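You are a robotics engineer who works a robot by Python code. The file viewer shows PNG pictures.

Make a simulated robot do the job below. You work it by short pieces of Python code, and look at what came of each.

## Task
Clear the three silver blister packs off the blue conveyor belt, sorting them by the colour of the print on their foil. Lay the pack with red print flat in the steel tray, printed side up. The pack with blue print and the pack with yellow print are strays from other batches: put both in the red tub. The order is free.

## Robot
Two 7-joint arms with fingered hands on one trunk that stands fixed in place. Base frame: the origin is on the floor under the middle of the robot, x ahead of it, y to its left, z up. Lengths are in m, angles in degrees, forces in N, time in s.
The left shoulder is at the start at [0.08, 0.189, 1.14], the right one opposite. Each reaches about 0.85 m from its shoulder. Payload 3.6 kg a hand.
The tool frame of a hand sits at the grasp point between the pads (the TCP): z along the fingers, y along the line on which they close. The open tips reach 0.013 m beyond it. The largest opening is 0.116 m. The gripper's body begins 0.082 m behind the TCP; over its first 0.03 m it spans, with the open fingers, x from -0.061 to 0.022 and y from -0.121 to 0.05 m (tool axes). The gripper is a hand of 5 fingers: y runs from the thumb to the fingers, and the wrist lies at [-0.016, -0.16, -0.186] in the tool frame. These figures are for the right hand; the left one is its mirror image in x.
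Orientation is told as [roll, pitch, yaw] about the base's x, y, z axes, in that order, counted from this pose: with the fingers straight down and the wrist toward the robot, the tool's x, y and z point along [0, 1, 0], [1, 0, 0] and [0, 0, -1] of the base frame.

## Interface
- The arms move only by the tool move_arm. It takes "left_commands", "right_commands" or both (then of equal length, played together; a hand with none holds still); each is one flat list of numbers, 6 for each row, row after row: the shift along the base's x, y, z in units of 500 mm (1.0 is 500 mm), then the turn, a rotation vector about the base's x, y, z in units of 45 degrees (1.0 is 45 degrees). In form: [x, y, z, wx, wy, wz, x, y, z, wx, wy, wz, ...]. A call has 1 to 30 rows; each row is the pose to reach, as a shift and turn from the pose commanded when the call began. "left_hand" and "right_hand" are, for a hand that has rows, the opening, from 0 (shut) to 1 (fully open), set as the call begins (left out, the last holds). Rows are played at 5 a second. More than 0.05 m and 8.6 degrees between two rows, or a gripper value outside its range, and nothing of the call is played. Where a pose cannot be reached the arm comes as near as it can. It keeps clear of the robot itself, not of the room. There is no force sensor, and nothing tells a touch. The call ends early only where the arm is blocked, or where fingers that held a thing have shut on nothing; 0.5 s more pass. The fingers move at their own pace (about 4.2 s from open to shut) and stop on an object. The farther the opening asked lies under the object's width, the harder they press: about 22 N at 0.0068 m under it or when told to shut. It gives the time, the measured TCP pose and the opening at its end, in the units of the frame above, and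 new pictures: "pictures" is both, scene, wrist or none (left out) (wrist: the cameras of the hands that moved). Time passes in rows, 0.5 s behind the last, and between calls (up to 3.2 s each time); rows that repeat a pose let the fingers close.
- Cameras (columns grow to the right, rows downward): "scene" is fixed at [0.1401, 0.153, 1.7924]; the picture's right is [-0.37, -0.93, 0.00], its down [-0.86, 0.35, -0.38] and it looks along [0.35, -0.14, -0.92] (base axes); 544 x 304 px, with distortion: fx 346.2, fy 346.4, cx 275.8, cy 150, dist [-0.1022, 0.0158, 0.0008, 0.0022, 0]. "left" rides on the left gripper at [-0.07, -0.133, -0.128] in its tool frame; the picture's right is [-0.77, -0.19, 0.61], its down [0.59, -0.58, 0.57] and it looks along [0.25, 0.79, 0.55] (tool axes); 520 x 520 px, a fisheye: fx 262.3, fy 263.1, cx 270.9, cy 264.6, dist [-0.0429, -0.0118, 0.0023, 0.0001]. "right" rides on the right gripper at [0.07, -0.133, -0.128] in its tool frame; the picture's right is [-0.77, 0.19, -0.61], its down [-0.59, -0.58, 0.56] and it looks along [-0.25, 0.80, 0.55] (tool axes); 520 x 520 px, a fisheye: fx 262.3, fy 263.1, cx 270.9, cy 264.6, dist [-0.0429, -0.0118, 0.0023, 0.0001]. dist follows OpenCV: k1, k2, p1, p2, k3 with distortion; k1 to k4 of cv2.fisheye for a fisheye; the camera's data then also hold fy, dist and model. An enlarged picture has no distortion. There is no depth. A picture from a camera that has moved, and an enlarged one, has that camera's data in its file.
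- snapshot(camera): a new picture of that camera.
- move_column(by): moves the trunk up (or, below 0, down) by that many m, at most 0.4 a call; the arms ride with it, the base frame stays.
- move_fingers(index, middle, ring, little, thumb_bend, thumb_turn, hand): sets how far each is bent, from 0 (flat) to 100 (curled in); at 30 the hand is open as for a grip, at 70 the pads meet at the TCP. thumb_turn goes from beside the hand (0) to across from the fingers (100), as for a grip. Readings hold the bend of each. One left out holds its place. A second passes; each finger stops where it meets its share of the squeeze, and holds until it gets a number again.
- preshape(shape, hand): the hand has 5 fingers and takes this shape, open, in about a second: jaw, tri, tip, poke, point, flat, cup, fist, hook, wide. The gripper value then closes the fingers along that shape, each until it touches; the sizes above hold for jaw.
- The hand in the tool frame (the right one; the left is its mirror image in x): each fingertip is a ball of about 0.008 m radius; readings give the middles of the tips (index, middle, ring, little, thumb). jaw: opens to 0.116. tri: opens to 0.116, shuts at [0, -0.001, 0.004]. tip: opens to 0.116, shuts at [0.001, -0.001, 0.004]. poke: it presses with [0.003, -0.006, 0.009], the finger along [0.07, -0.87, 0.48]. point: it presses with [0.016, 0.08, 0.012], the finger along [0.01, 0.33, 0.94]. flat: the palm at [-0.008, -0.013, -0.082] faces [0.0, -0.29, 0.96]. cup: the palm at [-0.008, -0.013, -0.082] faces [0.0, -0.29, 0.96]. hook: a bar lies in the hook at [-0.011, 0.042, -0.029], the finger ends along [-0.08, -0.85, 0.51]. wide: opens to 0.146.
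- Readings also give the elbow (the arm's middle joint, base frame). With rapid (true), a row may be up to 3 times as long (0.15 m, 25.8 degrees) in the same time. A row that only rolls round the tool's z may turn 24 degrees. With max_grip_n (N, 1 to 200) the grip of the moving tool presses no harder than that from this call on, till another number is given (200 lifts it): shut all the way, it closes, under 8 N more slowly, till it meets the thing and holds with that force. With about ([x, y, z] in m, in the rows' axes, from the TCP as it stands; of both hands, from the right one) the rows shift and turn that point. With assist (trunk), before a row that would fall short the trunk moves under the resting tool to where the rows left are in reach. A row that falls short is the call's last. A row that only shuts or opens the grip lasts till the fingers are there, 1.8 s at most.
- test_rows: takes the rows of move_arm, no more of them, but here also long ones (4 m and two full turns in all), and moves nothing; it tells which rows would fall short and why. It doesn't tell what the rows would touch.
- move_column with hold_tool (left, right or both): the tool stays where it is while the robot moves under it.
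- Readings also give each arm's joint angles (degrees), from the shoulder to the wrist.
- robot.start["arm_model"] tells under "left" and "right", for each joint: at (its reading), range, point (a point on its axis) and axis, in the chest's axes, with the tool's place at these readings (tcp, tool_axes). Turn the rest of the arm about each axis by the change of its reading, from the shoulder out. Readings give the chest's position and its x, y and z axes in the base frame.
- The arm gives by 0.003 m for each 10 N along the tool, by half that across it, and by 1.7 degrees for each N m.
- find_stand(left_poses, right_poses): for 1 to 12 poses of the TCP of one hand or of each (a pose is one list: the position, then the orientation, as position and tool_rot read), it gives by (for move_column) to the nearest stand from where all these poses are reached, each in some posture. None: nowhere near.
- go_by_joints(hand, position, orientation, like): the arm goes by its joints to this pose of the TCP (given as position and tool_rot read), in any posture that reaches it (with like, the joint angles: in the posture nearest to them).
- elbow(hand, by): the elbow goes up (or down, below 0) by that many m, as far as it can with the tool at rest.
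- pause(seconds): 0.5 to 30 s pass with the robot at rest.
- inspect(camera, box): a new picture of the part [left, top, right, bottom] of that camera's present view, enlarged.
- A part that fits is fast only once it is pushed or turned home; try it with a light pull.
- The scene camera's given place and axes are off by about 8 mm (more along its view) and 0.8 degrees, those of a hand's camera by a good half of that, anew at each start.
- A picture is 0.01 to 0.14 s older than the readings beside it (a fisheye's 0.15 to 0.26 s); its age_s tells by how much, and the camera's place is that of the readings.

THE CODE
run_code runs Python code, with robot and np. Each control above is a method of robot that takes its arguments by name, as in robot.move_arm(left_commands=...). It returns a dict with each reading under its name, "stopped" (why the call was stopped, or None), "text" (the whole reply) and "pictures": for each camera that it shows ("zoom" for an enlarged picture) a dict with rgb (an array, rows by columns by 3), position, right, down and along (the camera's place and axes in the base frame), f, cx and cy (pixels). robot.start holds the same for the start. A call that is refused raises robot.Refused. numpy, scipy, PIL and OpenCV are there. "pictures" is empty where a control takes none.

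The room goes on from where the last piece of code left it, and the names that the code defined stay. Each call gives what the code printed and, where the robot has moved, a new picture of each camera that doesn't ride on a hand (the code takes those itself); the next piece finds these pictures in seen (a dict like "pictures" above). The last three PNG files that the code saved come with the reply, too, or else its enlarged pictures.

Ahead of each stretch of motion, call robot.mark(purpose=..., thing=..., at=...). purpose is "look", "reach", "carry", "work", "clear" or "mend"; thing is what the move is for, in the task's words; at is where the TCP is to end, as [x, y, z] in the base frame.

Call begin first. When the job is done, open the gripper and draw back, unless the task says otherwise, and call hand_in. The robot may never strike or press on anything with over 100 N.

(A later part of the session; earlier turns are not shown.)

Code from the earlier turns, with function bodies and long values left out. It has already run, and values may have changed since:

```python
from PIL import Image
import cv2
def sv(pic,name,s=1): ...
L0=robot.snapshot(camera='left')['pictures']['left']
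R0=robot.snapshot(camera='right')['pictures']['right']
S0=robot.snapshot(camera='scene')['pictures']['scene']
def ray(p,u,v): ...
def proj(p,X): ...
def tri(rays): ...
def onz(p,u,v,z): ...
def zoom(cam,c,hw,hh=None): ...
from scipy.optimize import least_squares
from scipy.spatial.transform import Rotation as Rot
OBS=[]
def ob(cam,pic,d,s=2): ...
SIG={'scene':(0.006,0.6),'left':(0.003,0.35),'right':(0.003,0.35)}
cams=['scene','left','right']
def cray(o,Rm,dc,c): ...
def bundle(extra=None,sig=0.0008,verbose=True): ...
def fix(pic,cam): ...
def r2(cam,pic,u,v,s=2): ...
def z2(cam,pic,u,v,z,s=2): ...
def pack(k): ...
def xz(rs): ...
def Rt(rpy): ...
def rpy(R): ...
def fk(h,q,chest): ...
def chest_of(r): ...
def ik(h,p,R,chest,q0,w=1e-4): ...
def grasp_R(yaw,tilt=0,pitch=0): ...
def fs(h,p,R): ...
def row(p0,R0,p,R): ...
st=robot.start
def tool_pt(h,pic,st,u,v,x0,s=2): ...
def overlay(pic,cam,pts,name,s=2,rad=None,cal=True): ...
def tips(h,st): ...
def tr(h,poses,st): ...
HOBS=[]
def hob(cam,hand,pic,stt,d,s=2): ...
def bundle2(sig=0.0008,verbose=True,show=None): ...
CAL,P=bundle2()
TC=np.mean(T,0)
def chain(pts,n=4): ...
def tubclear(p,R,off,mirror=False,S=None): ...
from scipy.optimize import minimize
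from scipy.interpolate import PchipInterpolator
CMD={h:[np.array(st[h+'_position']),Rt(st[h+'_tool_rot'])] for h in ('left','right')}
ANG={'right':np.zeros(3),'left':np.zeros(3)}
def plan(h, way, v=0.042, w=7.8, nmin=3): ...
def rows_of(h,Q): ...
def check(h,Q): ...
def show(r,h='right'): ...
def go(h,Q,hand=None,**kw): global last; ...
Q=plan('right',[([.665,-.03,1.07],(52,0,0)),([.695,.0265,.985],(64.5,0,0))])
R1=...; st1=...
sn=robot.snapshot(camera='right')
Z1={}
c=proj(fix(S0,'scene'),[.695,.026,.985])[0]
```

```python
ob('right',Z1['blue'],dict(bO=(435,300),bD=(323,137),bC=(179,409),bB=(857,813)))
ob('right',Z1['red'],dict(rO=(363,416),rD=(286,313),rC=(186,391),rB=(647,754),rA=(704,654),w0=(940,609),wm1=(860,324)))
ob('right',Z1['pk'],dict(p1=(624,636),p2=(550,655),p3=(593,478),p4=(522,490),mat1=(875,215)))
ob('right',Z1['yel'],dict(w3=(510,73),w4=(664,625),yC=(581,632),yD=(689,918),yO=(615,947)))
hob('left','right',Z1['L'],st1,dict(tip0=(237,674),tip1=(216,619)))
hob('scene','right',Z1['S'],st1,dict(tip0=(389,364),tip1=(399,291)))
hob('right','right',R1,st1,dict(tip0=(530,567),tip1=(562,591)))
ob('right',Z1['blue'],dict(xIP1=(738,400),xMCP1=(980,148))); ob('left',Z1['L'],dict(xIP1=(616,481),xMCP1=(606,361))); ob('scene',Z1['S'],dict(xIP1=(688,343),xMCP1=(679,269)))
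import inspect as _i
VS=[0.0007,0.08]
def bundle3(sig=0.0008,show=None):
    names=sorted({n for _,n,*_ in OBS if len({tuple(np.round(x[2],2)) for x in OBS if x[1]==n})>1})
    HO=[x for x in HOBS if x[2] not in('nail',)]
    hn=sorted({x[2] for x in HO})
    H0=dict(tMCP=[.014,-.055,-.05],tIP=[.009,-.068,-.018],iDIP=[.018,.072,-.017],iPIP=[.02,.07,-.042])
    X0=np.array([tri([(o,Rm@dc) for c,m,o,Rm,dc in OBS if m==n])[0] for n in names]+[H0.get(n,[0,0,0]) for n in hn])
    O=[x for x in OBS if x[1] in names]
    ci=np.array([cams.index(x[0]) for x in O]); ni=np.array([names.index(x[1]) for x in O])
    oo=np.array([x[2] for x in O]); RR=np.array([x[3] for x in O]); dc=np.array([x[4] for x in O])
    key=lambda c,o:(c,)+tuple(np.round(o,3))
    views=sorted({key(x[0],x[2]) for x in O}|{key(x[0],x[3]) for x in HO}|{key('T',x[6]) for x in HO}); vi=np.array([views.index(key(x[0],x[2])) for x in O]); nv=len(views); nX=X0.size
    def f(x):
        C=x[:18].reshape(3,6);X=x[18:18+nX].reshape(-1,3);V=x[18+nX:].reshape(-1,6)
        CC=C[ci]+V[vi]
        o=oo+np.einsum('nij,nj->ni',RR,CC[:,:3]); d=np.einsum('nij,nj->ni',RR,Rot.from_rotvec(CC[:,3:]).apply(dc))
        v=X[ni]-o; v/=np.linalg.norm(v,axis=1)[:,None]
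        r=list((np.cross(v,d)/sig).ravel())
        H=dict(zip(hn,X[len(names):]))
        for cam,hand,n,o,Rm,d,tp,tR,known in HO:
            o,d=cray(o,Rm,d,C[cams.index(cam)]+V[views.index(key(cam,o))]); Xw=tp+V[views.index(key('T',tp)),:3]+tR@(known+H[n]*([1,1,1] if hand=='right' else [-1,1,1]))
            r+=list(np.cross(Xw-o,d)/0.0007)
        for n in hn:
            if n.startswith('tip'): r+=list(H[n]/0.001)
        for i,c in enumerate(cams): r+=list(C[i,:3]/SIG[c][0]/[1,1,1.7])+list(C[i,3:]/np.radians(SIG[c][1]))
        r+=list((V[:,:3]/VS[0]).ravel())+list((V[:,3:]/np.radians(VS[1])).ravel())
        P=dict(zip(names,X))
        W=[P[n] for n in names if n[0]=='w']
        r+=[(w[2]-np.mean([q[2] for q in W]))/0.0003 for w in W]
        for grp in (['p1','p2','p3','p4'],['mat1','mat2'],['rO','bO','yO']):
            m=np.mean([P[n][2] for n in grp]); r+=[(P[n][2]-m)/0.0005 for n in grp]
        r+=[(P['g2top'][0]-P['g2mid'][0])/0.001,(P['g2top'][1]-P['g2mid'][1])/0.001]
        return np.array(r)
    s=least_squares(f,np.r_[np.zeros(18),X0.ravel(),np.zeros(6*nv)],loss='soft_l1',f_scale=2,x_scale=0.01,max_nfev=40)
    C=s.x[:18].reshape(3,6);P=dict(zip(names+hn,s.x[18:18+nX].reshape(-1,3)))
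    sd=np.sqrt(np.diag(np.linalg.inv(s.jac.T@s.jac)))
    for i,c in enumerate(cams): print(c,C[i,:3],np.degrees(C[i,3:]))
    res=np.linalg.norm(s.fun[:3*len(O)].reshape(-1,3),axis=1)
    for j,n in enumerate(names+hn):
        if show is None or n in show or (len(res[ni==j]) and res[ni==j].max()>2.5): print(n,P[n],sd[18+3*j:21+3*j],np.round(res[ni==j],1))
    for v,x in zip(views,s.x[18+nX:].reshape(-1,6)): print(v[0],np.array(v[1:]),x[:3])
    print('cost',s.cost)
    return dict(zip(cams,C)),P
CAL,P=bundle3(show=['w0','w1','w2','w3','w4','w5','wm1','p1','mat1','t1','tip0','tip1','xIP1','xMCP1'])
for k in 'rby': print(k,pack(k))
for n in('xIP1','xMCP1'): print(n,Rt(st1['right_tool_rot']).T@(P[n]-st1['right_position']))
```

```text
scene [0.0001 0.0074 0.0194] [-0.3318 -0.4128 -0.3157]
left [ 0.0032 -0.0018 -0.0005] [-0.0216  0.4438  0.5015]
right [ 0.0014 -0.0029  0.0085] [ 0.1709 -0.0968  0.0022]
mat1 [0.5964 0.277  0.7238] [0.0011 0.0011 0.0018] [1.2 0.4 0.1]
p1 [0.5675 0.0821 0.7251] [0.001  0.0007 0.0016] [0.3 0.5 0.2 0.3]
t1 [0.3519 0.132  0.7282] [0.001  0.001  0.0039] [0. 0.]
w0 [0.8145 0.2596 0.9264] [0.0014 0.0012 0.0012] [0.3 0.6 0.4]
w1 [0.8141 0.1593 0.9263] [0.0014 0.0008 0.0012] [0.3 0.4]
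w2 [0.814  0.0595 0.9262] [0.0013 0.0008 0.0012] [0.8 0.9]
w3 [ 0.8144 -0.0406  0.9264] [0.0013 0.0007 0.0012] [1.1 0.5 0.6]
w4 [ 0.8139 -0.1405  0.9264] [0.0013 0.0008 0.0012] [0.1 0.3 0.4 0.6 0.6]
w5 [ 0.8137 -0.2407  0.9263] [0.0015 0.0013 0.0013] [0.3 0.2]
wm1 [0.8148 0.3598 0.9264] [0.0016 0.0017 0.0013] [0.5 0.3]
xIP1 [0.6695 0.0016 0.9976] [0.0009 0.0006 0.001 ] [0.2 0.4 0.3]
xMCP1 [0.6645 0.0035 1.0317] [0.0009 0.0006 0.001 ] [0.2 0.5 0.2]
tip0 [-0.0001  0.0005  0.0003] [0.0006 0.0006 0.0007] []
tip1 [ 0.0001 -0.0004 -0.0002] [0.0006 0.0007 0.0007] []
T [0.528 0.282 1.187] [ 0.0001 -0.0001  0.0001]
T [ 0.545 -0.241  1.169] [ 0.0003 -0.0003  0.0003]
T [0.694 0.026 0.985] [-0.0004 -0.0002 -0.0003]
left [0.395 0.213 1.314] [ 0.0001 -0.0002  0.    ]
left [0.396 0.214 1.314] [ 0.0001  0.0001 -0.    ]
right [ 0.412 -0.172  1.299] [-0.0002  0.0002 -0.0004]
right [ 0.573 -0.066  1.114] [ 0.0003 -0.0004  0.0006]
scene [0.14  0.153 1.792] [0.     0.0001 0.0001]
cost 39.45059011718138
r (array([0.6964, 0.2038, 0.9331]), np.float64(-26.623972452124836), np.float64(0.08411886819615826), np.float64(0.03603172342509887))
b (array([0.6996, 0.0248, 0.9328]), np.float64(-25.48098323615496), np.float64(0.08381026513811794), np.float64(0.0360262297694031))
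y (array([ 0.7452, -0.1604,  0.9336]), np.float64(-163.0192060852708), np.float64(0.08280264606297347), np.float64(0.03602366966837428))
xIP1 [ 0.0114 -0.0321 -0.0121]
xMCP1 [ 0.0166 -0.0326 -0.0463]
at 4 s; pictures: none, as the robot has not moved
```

```python
CMD['right'][0]=np.array([.6935,.0252,.9852])
gb=[.6955,.0277,.9398]
robot.mark(purpose='reach',thing='blister pack with blue print',at=gb)
r=go('right',plan('right',[(gb,(64.5,0,0))],nmin=5),hand=.44)
Qh=np.array([np.r_[gb,64.5,0,0]]*2)
r=go('right',Qh,hand=0,max_grip_n=8); st2=r
Z2={}
Z2['R']=zoom('right',(245,315),65); overlay(Z2['R'],'right',[P['b'+x] for x in 'ABCDO'],'z2_R.png')
c=proj(fix(L0,'left'),[.695,.026,.955])[0]; Z2['L']=zoom('left',c,35); overlay(Z2['L'],'left',tips('right',st2),'z2_L.png')
c=proj(fix(S0,'scene'),[.695,.026,.965])[0]; Z2['S']=zoom('scene',c,45,25); overlay(Z2['S'],'scene',tips('right',st2),'z2_S.png')
```

```text
stopped None
t 5.7
right_position [0.696, 0.0295, 0.9407]
right_tool_rot [-0.1, 0.1, 64.4]
right_opening 0.0522
right_bend [53.0, 52.0, 95.0, 96.0, 51.0, 100.0]
right_fingertips [[0.0086, 0.0332, 0.0052], [-0.0092, 0.0325, 0.0041], [-0.0246, -0.027, -0.0519], [-0.0371, -0.0292, -0.0602], [-0.0005, -0.0344, 0.0055]]
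right_joint angles [75.3, 24.8, -27.6, 53.6, 76.8, -69.0, -38.1]
right_elbow [0.3819, -0.2348, 1.0543]
chest position [0.0414, 0.0007, 1.1332]
["right joints allow a turn about the tool's z of: [110.0, -10.0]"]
stopped None
t 7.4
right_position [0.6949, 0.0299, 0.9432]
right_tool_rot [-0.2, 0.0, 64.3]
right_opening 0.0267
right_bend [60.0, 60.0, 98.0, 100.0, 60.0, 100.0]
right_fingertips [[0.0095, 0.0221, 0.0055], [-0.0089, 0.0226, 0.0043], [-0.0266, -0.0274, -0.0581], [-0.0368, -0.0279, -0.0675], [0.0008, -0.0215, 0.0044]]
right_joint angles [75.5, 24.8, -27.5, 53.6, 76.8, -69.0, -38.0]
right_elbow [0.3806, -0.2299, 1.0598]
chest position [0.0411, 0.0007, 1.1333]
["right joints allow a turn about the tool's z of: [110.0, -10.0]"]
at 7 s; pictures: scene, z2_R.png, z2_L.png, z2_S.png
```

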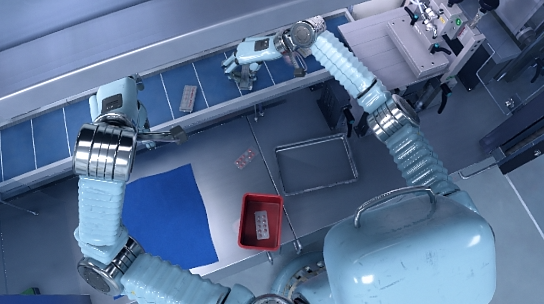

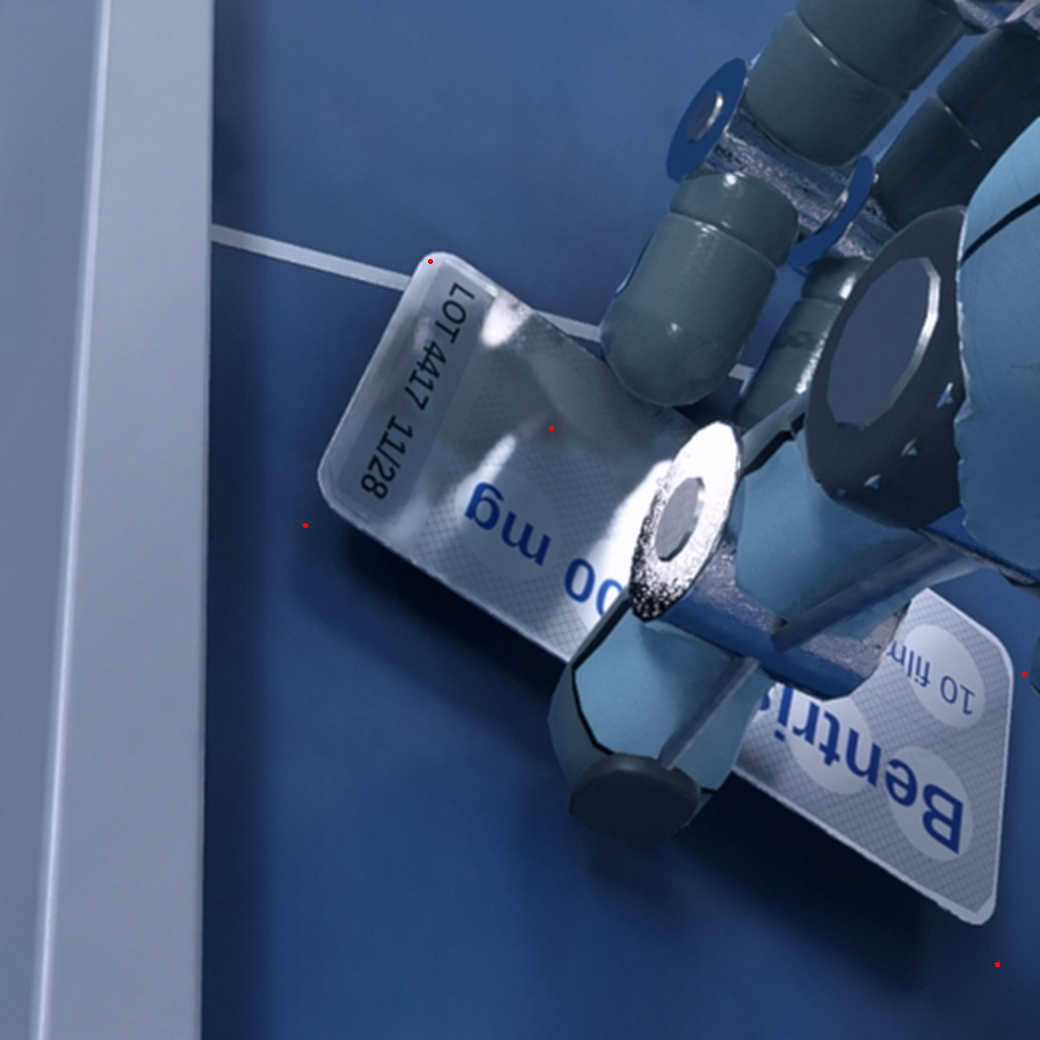

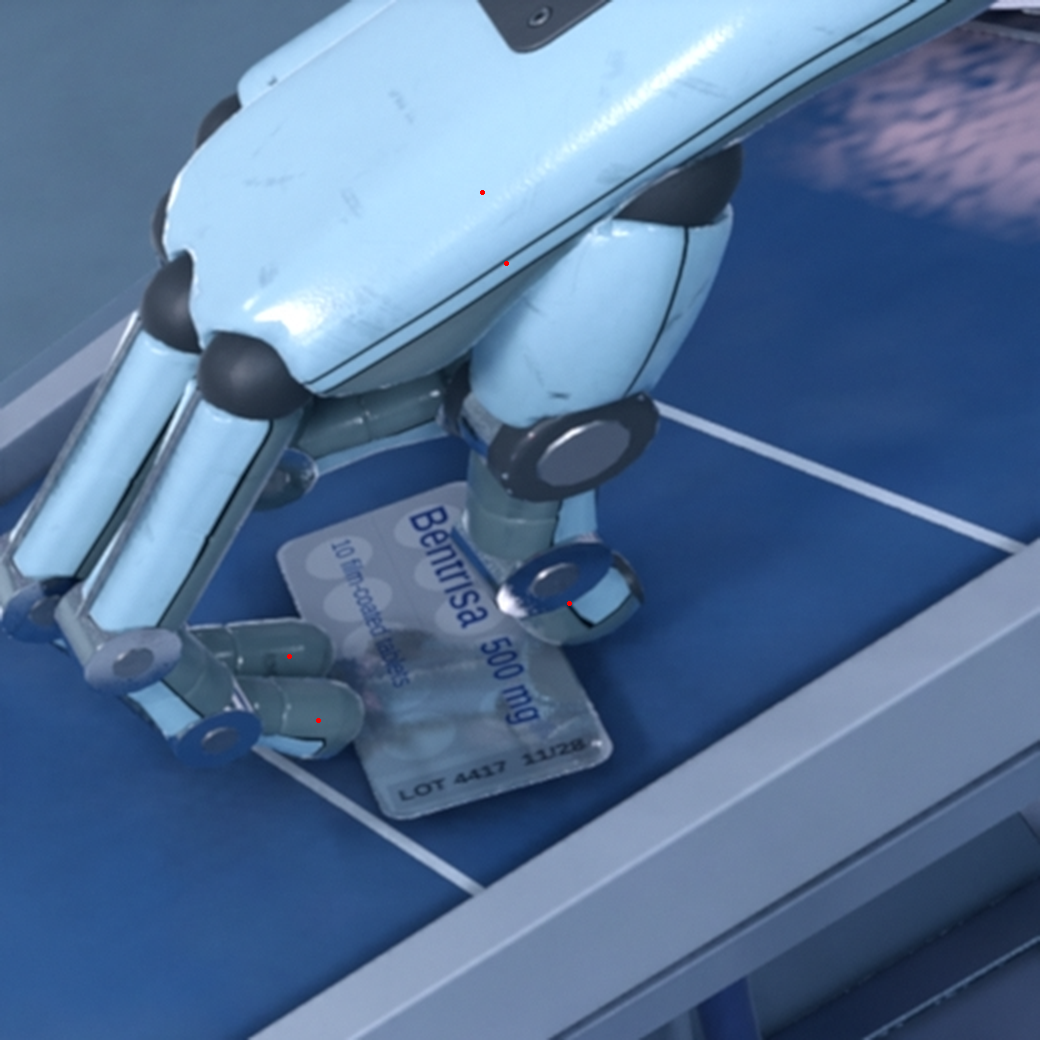

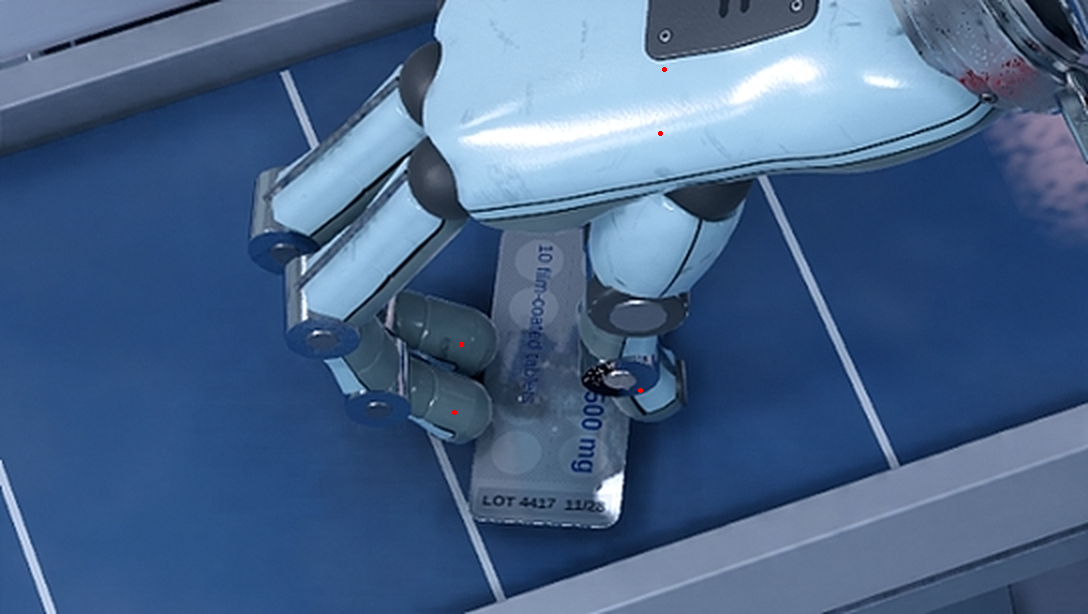

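```python
print(last['text'])
for n,o in dict(D=[('right','R',433,240),('left','L',387,825),('scene','S',466,522)],C=[('right','R',309,492),('left','L',619,758),('scene','S',618,530)],A=[('right','R',1016,650),('left','L',270,548)],B=[('right','R',990,936),('left','L',466,477)],
   tIP=[('right','R',682,519),('left','L',555,580),('scene','S',620,380)],tMCP=[('right','R',883,343),('left','L',583,454),('scene','S',638,316)],iDIP=[('right','R',704,117),('left','L',221,740),('scene','S',377,408)],iPIP=[('left','L',133,661),('scene','S',321,340)],mPIP=[('left','L',38,613),('scene','S',284,251)],
   itip=[('right','R',668,338),('left','L',322,719),('scene','S',459,410)],ttip=[('right','R',632,735),('left','L',583,603),('scene','S',648,385)],nail=[('right','R',633,797),('left','L',626,577),('scene','S',682,380)],iMCP=[('left','L',253,375),('scene','S',445,180)]).items():
    X,e=tri([r2(c,Z2[k],u,v) for c,k,u,v in o]); print(n,X,np.round(e,4),P.get('b'+n),Rt(st2['right_tool_rot']).T@(X-st2['right_position']))
print(Z2['R']['position'], R1['position'])
print(tips('right',st2))
print(fk('right',st2['right_joint angles'],chest_of(st2))[0],fk('right',[75.3, 24.8, -27.6, 53.6, 76.8, -69.0, -38.1],chest_of(st2))[0],fk('right',st1['right_joint angles'],chest_of(st2))[0])
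```

```text
t: 7.4
left_position: [0.5277, 0.2822, 1.1875]
left_tool_rot: [0.0, -0.1, 0.0]
left_opening: 0.1155
left_shape: jaw
left_bend: [30.0, 30.0, 30.0, 30.0, 30.0, 98.0]
left_fingertips: [[-0.0087, 0.0657, 0.0054], [0.0099, 0.0669, 0.0049], [0.0279, 0.0661, -0.0005], [0.0441, 0.0658, -0.0198], [0.0002, -0.0668, 0.0037]]
left_joint angles: [67.2, 63.3, 4.4, 111.5, 61.8, -115.0, 33.0]
left_elbow: [0.2896, 0.4204, 1.1238]
right_position: [0.6949, 0.0299, 0.9432]
right_tool_rot: [-0.2, 0.0, 64.3]
right_opening: 0.0267
right_shape: tri
right_bend: [60.0, 60.0, 98.0, 100.0, 60.0, 100.0]
right_fingertips: [[0.0095, 0.0221, 0.0055], [-0.0089, 0.0226, 0.0043], [-0.0266, -0.0274, -0.0581], [-0.0368, -0.0279, -0.0675], [0.0008, -0.0215, 0.0044]]
right_joint angles: [75.5, 24.8, -27.5, 53.6, 76.8, -69.0, -38.0]
right_elbow: [0.3806, -0.2299, 1.0598]
right joints allow a turn about the tool's z of: [110.0, -10.0]
trunk travel left (down, up): [-0.326, 0.436]
chest position: [0.0411, 0.0007, 1.1333]
chest axes: [[0.9907, -0.0001, -0.1362], [0.0001, 1.0, -0.0002], [0.1362, 0.0002, 0.9907]]
D [0.6695 0.0615 0.9331] [0.0002 0.0005 0.0006] [0.6692 0.0591 0.9326] [0.0367 0.0174 0.01  ]
C [0.6539 0.0289 0.9335] [0.0002 0.0005 0.0007] [0.6543 0.0266 0.932 ] [ 0.0365 -0.0187  0.0096]
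A [0.7458 0.026  0.9329] [0.0002 0.0002] [0.7457 0.023  0.933 ] [-0.0476  0.0185  0.0104]
B [ 0.7306 -0.0064  0.9328] [0.0004 0.0004] [ 0.7291 -0.0094  0.9336] [-0.0478 -0.0172  0.0106]
tIP [0.6761 0.0181 0.9582] [0.0004 0.0003 0.0006] None [ 0.0118 -0.0188 -0.0151]
tMCP [0.6686 0.0144 0.9917] [0.0005 0.0004 0.0008] None [ 0.0168 -0.0254 -0.0485]
iDIP [0.6936 0.0728 0.9525] [0.0004 0.0004 0.0007] None [ 0.0198  0.0381 -0.0094]
iPIP [0.696  0.0813 0.9827] [0.0004 0.0004] None [ 0.0211  0.0468 -0.0395]
mPIP [0.7267 0.0812 0.9769] [0.0007 0.0007] None [-0.0065  0.06   -0.0337]
itip [0.6957 0.0531 0.938 ] [0.0003 0.0003 0.0005] None [0.0094 0.0213 0.0052]
ttip [0.6853 0.0085 0.9369] [0.0009 0.0005 0.0013] None [-0.0006 -0.0234  0.0063]
nail [0.6824 0.0015 0.9395] [0.0009 0.0003 0.0011] None [-0.001  -0.031   0.0037]
iMCP [0.6925 0.0474 1.0291] [0.0003 0.0003] None [ 0.0094  0.0147 -0.0859]
[ 0.574  -0.0597  1.071 ] [ 0.5728 -0.0656  1.1135]
[[ 0.6959  0.0539  0.9377]
 [ 0.7127  0.0464  0.9389]
 [ 0.7068 -0.0062  1.0014]
 [ 0.7157 -0.0111  1.0108]
 [ 0.6849  0.0109  0.9388]]
[0.6952 0.0299 0.9434] [0.6945 0.0292 0.9407] [0.6925 0.0259 0.9863]
at 7 s; pictures: none, as the robot has not moved
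```

```python
gb=[.6957,.0280,.9368]
robot.mark(purpose='mend',thing='blister pack with blue print',at=gb)
Q=np.array([np.r_[gb[0],gb[1],z,64.5,0,0] for z in (.9398,.9393,.938,.9368)])
r=go('right',Q,hand=.38); st3=r
Z3={}
Z3['R']=zoom('right',(245,315),65); overlay(Z3['R'],'right',[],'z3_R.png'); print(Z3['R']['position'])
c=proj(fix(L0,'left'),[.695,.026,.955])[0]; Z3['L']=zoom('left',c,35); overlay(Z3['L'],'left',tips('right',st3),'z3_L.png')
print(tips('right',st3))
```

```text
stopped None
t 9.0
right_position [0.6965, 0.029, 0.9402]
right_tool_rot [-0.1, -0.1, 64.3]
right_opening 0.0449
right_bend [55.0, 55.0, 95.0, 96.0, 54.0, 100.0]
right_fingertips [[0.0093, 0.0297, 0.0043], [-0.0089, 0.0298, 0.0033], [-0.0258, -0.027, -0.0509], [-0.0372, -0.0296, -0.0594], [-0.0007, -0.0312, 0.0052]]
right_joint angles [75.4, 24.6, -27.5, 53.2, 76.8, -68.8, -38.5]
right_elbow [0.3789, -0.2317, 1.0574]
chest position [0.0412, 0.0006, 1.1333]
["right joints allow a turn about the tool's z of: [110.0, -10.0]"]
[ 0.5753 -0.0619  1.0673]
[[ 0.701   0.0598  0.9359]
 [ 0.7175  0.052   0.937 ]
 [ 0.7079 -0.0066  0.9911]
 [ 0.717  -0.0139  0.9996]
 [ 0.6836  0.0006  0.9349]]
at 9 s; pictures: scene, z3_R.png, z3_L.png
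```

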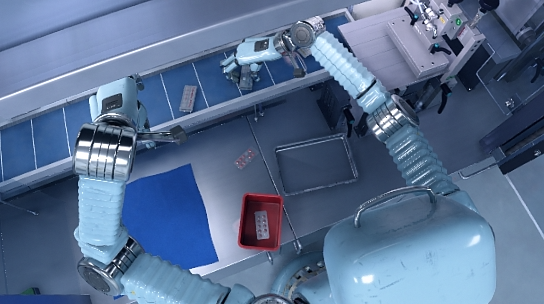

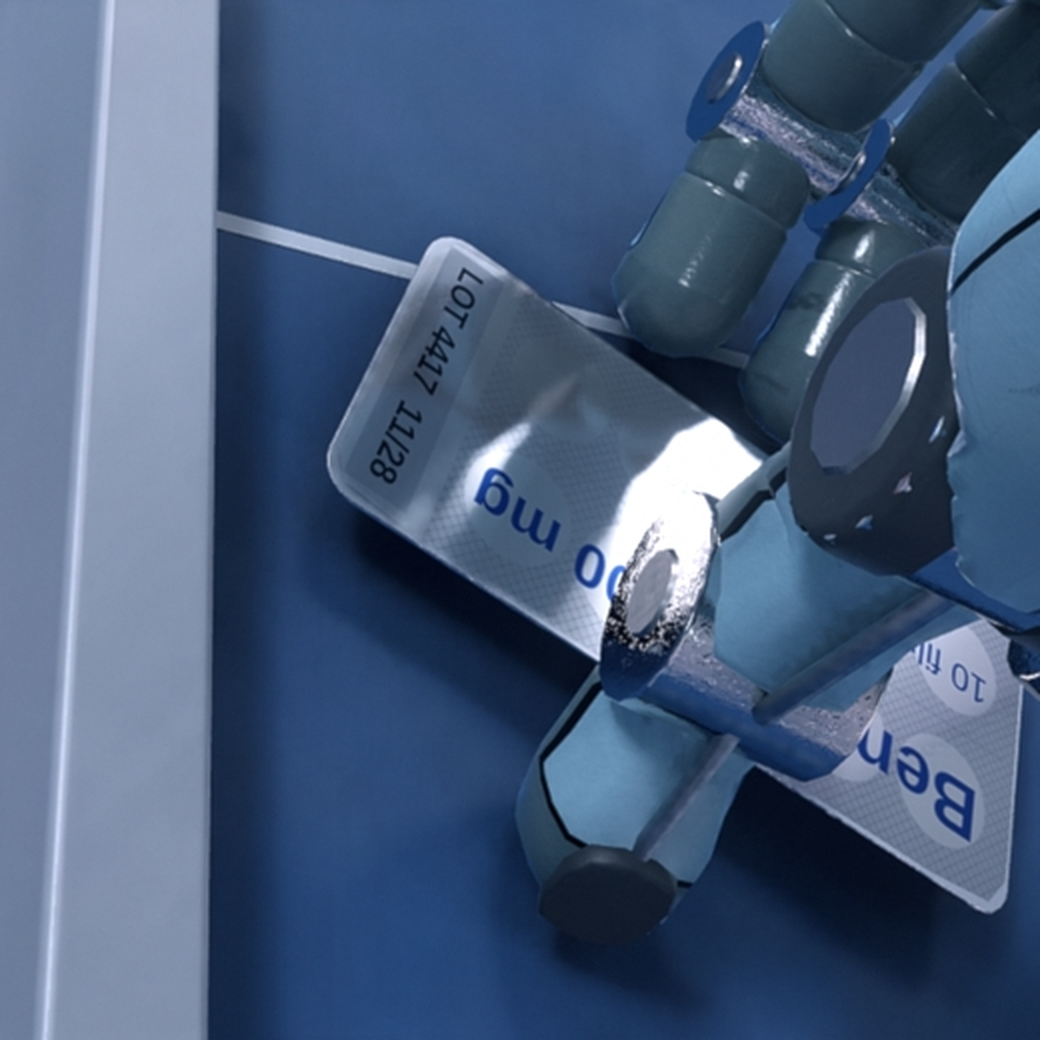

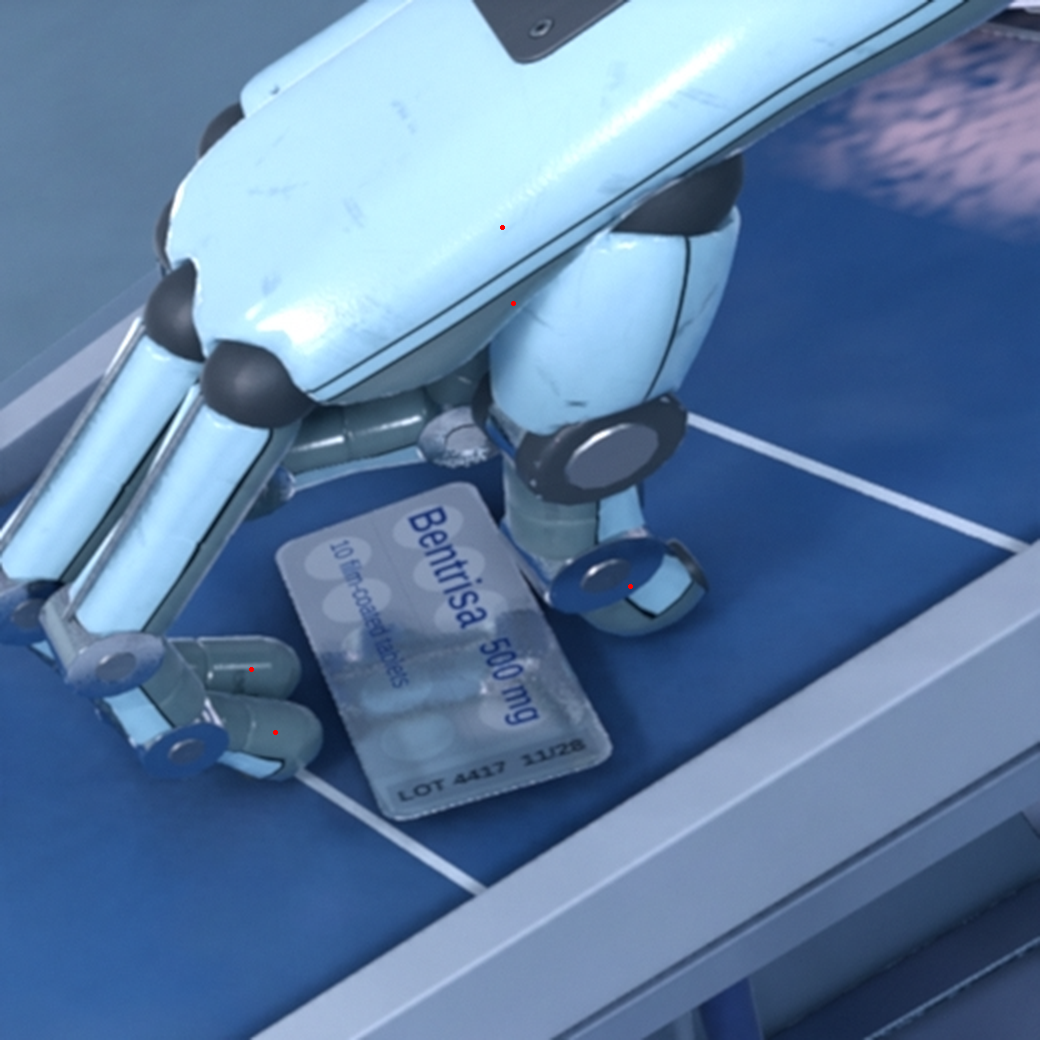

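```python
gb=[.6957,.0285,.9372]
robot.mark(purpose='reach',thing='blister pack with blue print',at=gb)
Q=np.array([np.r_[gb,64.5,1,2.]]*4)
r=go('right',Q,hand=.262,max_grip_n=6); st4=r
def look3(stt,tag,dz=0.015):
    Z={}; p=np.array(stt['right_position'])
    Z['R']=zoom('right',(245,315),65); overlay(Z['R'],'right',[],f'{tag}_R.png'); print('tcp by cam',Z['R']['position']-Rt(stt['right_tool_rot'])@[.0695,-.1335,-.1283])
    try:
        Lp=robot.snapshot(camera='left')['pictures']['left']
        c=proj(fix(Lp,'left'),p+[0,0,dz])[0]; Z['L']=zoom('left',c,32); overlay(Z['L'],'left',tips('right',stt),f'{tag}_L.png')
    except Exception as e: print(e)
    c=proj(fix(S0,'scene'),p+[0,0,dz])[0]; Z['S']=zoom('scene',c,45,25); overlay(Z['S'],'scene',tips('right',stt),f'{tag}_S.png')
    print(tips('right',stt)[[0,1,4]]); return Z
Z4=look3(st4,'z4')
```

```text
stopped None
t 10.3
right_position [0.6973, 0.0303, 0.9397]
right_tool_rot [0.8, 1.9, 64.4]
right_opening 0.0334
right_bend [59.0, 59.0, 99.0, 100.0, 58.0, 100.0]
right_fingertips [[0.0088, 0.0238, 0.0037], [-0.0098, 0.0224, 0.0043], [-0.0251, -0.028, -0.0581], [-0.0372, -0.029, -0.0667], [0.0, -0.0239, 0.0055]]
right_joint angles [77.6, 23.7, -28.1, 49.5, 76.9, -70.3, -38.9]
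right_elbow [0.3871, -0.2198, 1.0682]
chest position [0.0412, 0.0009, 1.1333]
["right joints allow a turn about the tool's z of: [110.0, -10.0]"]
tcp by cam [0.6974 0.0313 0.9404]
[[0.6995 0.0555 0.9353]
 [0.7157 0.0461 0.9345]
 [0.6868 0.0086 0.935 ]]
at 10 s; pictures: scene, z4_R.png, z4_L.png, z4_S.png
```

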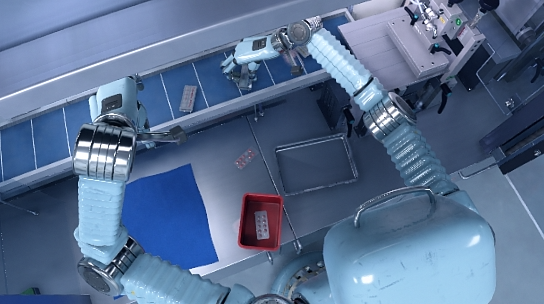

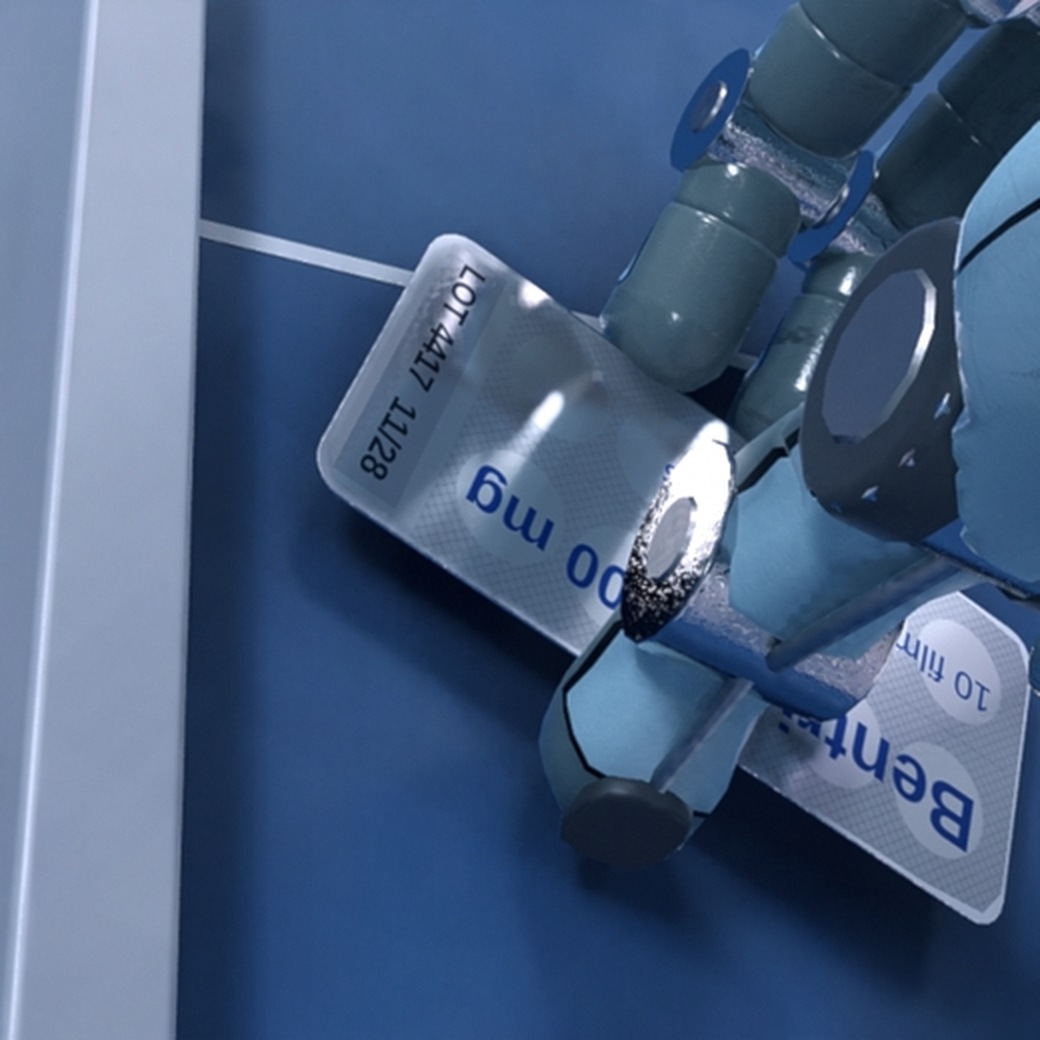

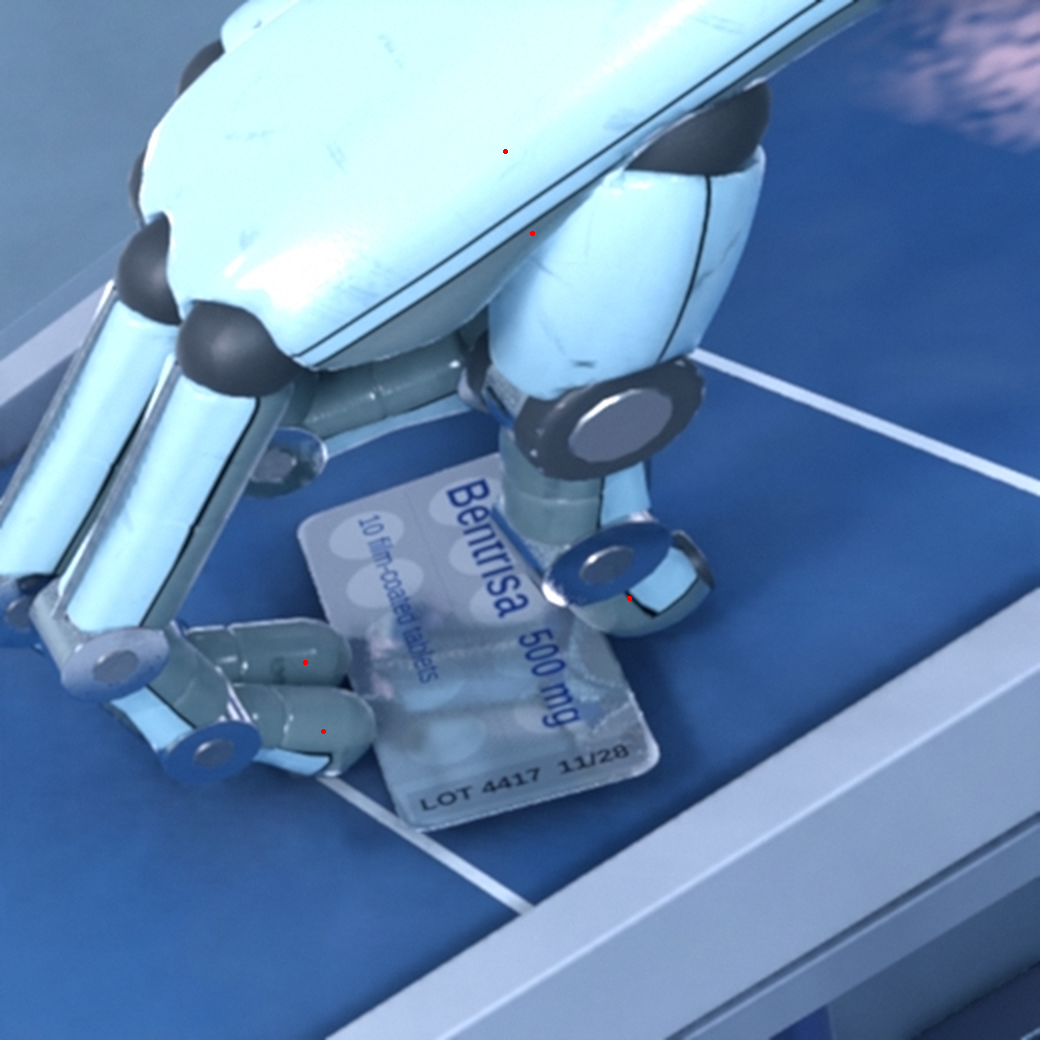

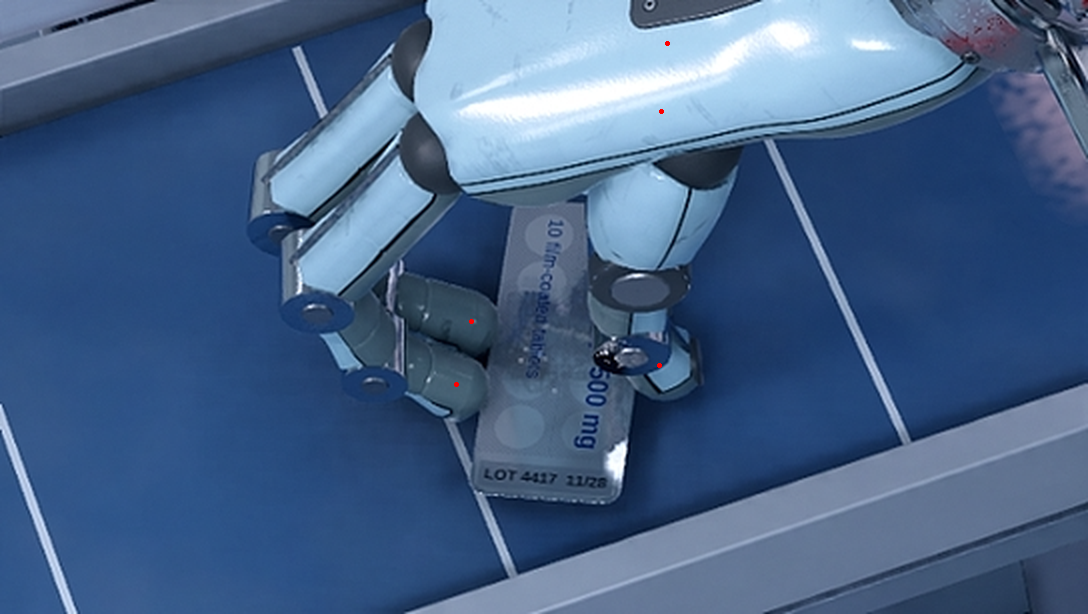

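```python
HS=np.vstack([chain([(.009,.029,.005,.008),(.011,.043,-.011,.01),(.012,.048,-.042,.011),(.012,.012,-.086,.012)]),
 chain([(-.009,.029,.004,.008),(-.012,.05,-.006,.01),(-.015,.062,-.036,.011),(-.012,.015,-.085,.012)]),
 chain([(-.026,-.027,-.052,.008),(-.028,-.012,-.03,.009),(-.035,.025,-.03,.011),(-.032,.01,-.085,.012)]),chain([(-.037,-.029,-.06,.008),(-.042,-.018,-.04,.009),(-.05,.012,-.042,.011),(-.049,0,-.085,.012),(-.049,-.08,-.11,.012)]),
 chain([(0,-.037,.003,.006),(0,-.032,.005,.01),(0,-.025,-.014,.012),(0,-.029,-.048,.016),(0,-.04,-.09,.018)])])
def tubfit(yaw,z,off=-.005,mirror=False):
    x0=np.zeros(2)
    s=minimize(lambda x:-tubclear(np.array([TC[0]+x[0],TC[1]+x[1],z]),grasp_R(yaw,1,2),off,mirror),x0,method='Nelder-Mead',options=dict(initial_simplex=np.array([x0,x0+[.01,0],x0+[0,.01]]),xatol=1e-4,fatol=1e-5))
    return s.x,-s.fun
for yaw in (-26,-10,0,10,20,30,45,64,80,100,115,130):
    print(yaw,[(np.round(tubfit(yaw,z)[0],3).tolist(),round(float(tubfit(yaw,z)[1])*1000,1)) for z in (.745,.76,.775)])
robot.mark(purpose='carry',thing='blister pack with blue print',at=[.32,.13,.752])
Q=np.array([np.r_[gb[0]-dx,gb[1],z,64.5,1,2] for dx,z in ((0,.941),(0,.949),(0.001,.962),(0.003,.977),(0.006,.988))])
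r=go('right',Q); st5=r
Z5=look3(st5,'z5')
```

```text
-26 [([-0.007, 0.014], 0.8), ([-0.003, 0.011], 3.6), ([-0.008, 0.009], 8.7)]
-10 [([-0.013, 0.013], 2.3), ([-0.01, 0.01], 4.8), ([-0.009, 0.01], 6.1)]
0 [([-0.015, 0.013], 2.9), ([-0.007, 0.009], 4.8), ([-0.007, 0.009], 6.1)]
10 [([-0.007, 0.006], 1.2), ([-0.003, 0.004], 3.6), ([-0.006, 0.005], 5.4)]
20 [([-0.003, -0.0], -0.3), ([-0.004, -0.0], 2.7), ([0.001, -0.002], 4.6)]
30 [([0.0, -0.006], -0.5), ([0.002, -0.008], 3.0), ([0.007, -0.01], 5.0)]
45 [([-0.004, -0.01], -3.1), ([0.005, -0.015], -1.7), ([0.002, -0.01], 2.1)]
64 [([0.003, -0.017], -8.4), ([0.013, -0.021], -6.7), ([0.009, -0.016], -1.9)]
80 [([0.008, -0.022], -8.6), ([0.01, -0.022], -6.9), ([0.011, -0.018], -1.9)]
100 [([0.007, -0.021], -3.4), ([0.005, -0.02], -2.0), ([0.008, -0.019], 2.0)]
115 [([0.013, -0.017], -1.0), ([0.013, -0.018], 0.4), ([0.003, -0.01], 4.0)]
130 [([0.012, -0.016], -1.3), ([-0.001, -0.008], 1.8), ([0.008, -0.009], 6.0)]
stopped None
t 11.8
right_position [0.6899, 0.0294, 0.9885]
right_tool_rot [0.6, 2.0, 64.2]
right_opening 0.0294
right_bend [60.0, 60.0, 95.0, 96.0, 60.0, 100.0]
right_fingertips [[0.0089, 0.0231, 0.0044], [-0.0098, 0.0224, 0.0043], [-0.0247, -0.026, -0.0509], [-0.0366, -0.0292, -0.0597], [0.0002, -0.0232, 0.0038]]
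right_joint angles [80.8, 25.6, -27.2, 52.9, 76.9, -74.4, -34.1]
right_elbow [0.3909, -0.2262, 1.0894]
chest position [0.0415, 0.0008, 1.1332]
["right joints allow a turn about the tool's z of: [110.0, -10.0]"]
tcp by cam [0.6911 0.0307 0.989 ]
[[0.6918 0.0539 0.9834]
 [0.7084 0.0452 0.9833]
 [0.6795 0.0085 0.9855]]
at 12 s; pictures: scene, z5_R.png, z5_L.png, z5_S.png
```

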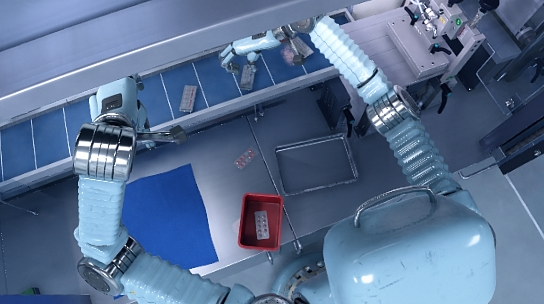

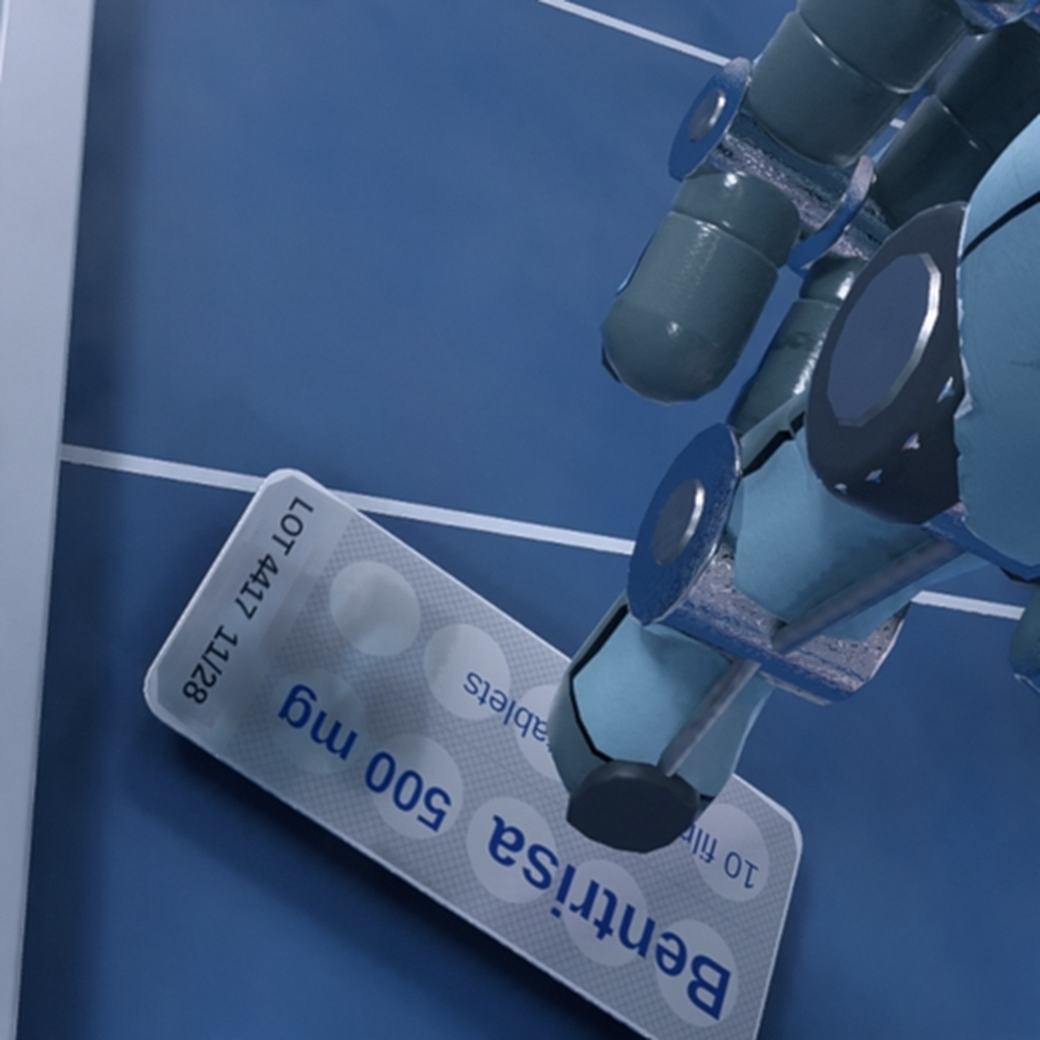

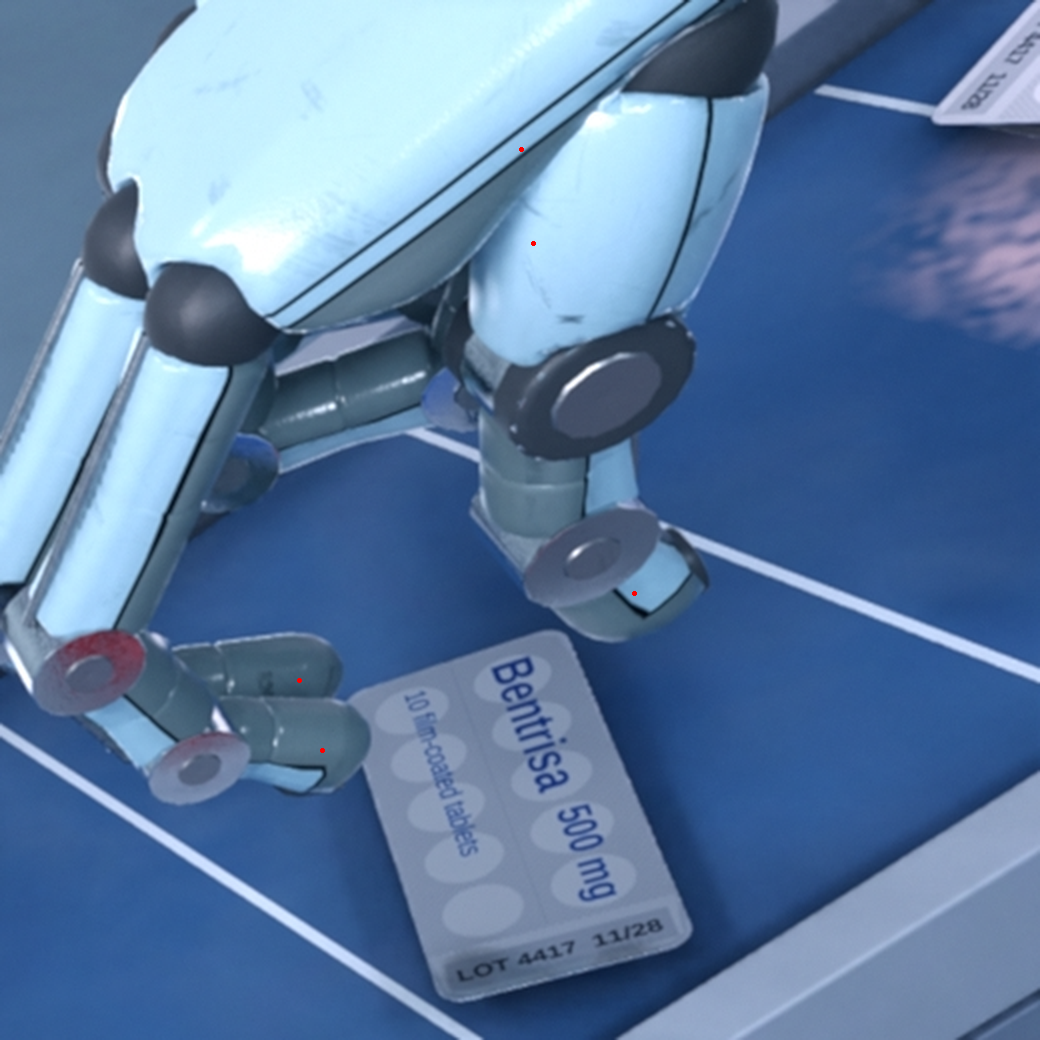

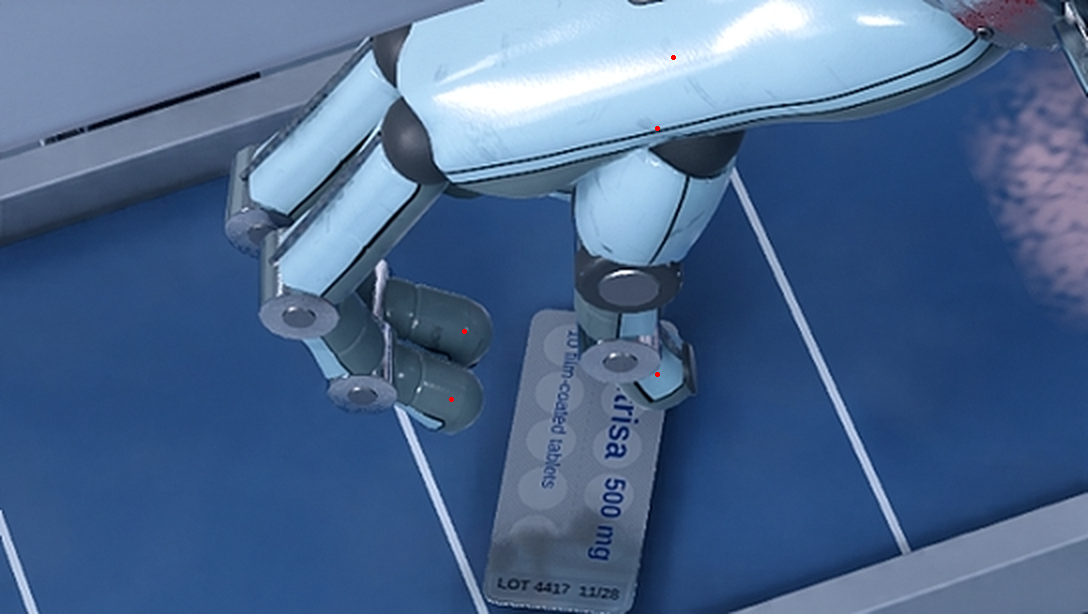

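```python
R5=robot.snapshot(camera='right')['pictures']['right']
print(proj(fix(R5,'right'),tips('left',st5)))
Z5['prof']=robot.inspect(camera='right',box=[205,0,310,25])['pictures']['zoom']
overlay(Z5['prof'],'right',tips('left',st5),'prof.png',rad=.008); print({k:v for k,v in Z5['prof'].items() if k!='rgb'})
# resample views on the tool plane x=0
def onplane(pic,cam,h,stt,x0,ylim,zlim,res=0.0001):
    ys=np.arange(*ylim,res); zs=np.arange(*zlim,res); Y,Zz=np.meshgrid(ys,zs)
    X=np.array(stt[h+'_position'])+np.stack([np.full(Y.size,x0),Y.ravel(),Zz.ravel()],1)@Rt(stt[h+'_tool_rot']).T
    uv=proj(fix(pic,cam),X).astype(np.float32).reshape(*Y.shape,2)
    im=cv2.remap(pic['rgb'],uv[...,0],uv[...,1],cv2.INTER_CUBIC).copy()
    for y in np.arange(np.ceil(ylim[0]*100)/100,ylim[1],.01):
        for z in np.arange(np.ceil(zlim[0]*100)/100,zlim[1],.01):
            cv2.circle(im,(int((y-ylim[0])/res),int((z-zlim[0])/res)),2,(255,0,0) if abs(z)<1e-6 or abs(y)<1e-6 else (255,255,0),-1)
    return im
Image.fromarray(np.vstack([onplane(Z5[k],c,'right',st5,0,(-.05,.05),(-.025,.025)) for k,c in (('L','left'),('S','scene'),('R','right'))])).save('pl.png')
```

```text
[[270.8746   6.3728]
 [269.5582   7.963 ]
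 [269.5269   6.3746]
 [276.463   -0.9617]
 [176.4265 -29.3232]]
{'position': array([ 0.5736, -0.0557,  1.1226]), 'right': array([ 0.7903, -0.1503,  0.5939]), 'down': array([ 0.2667, -0.7884, -0.5544]), 'along': array([ 0.5516,  0.5965, -0.583 ]), 'f': 679.0, 'cx': 331.4, 'cy': 1405.7, 'age_s': 0.182}
at 12 s; pictures: prof.png, pl.png
```

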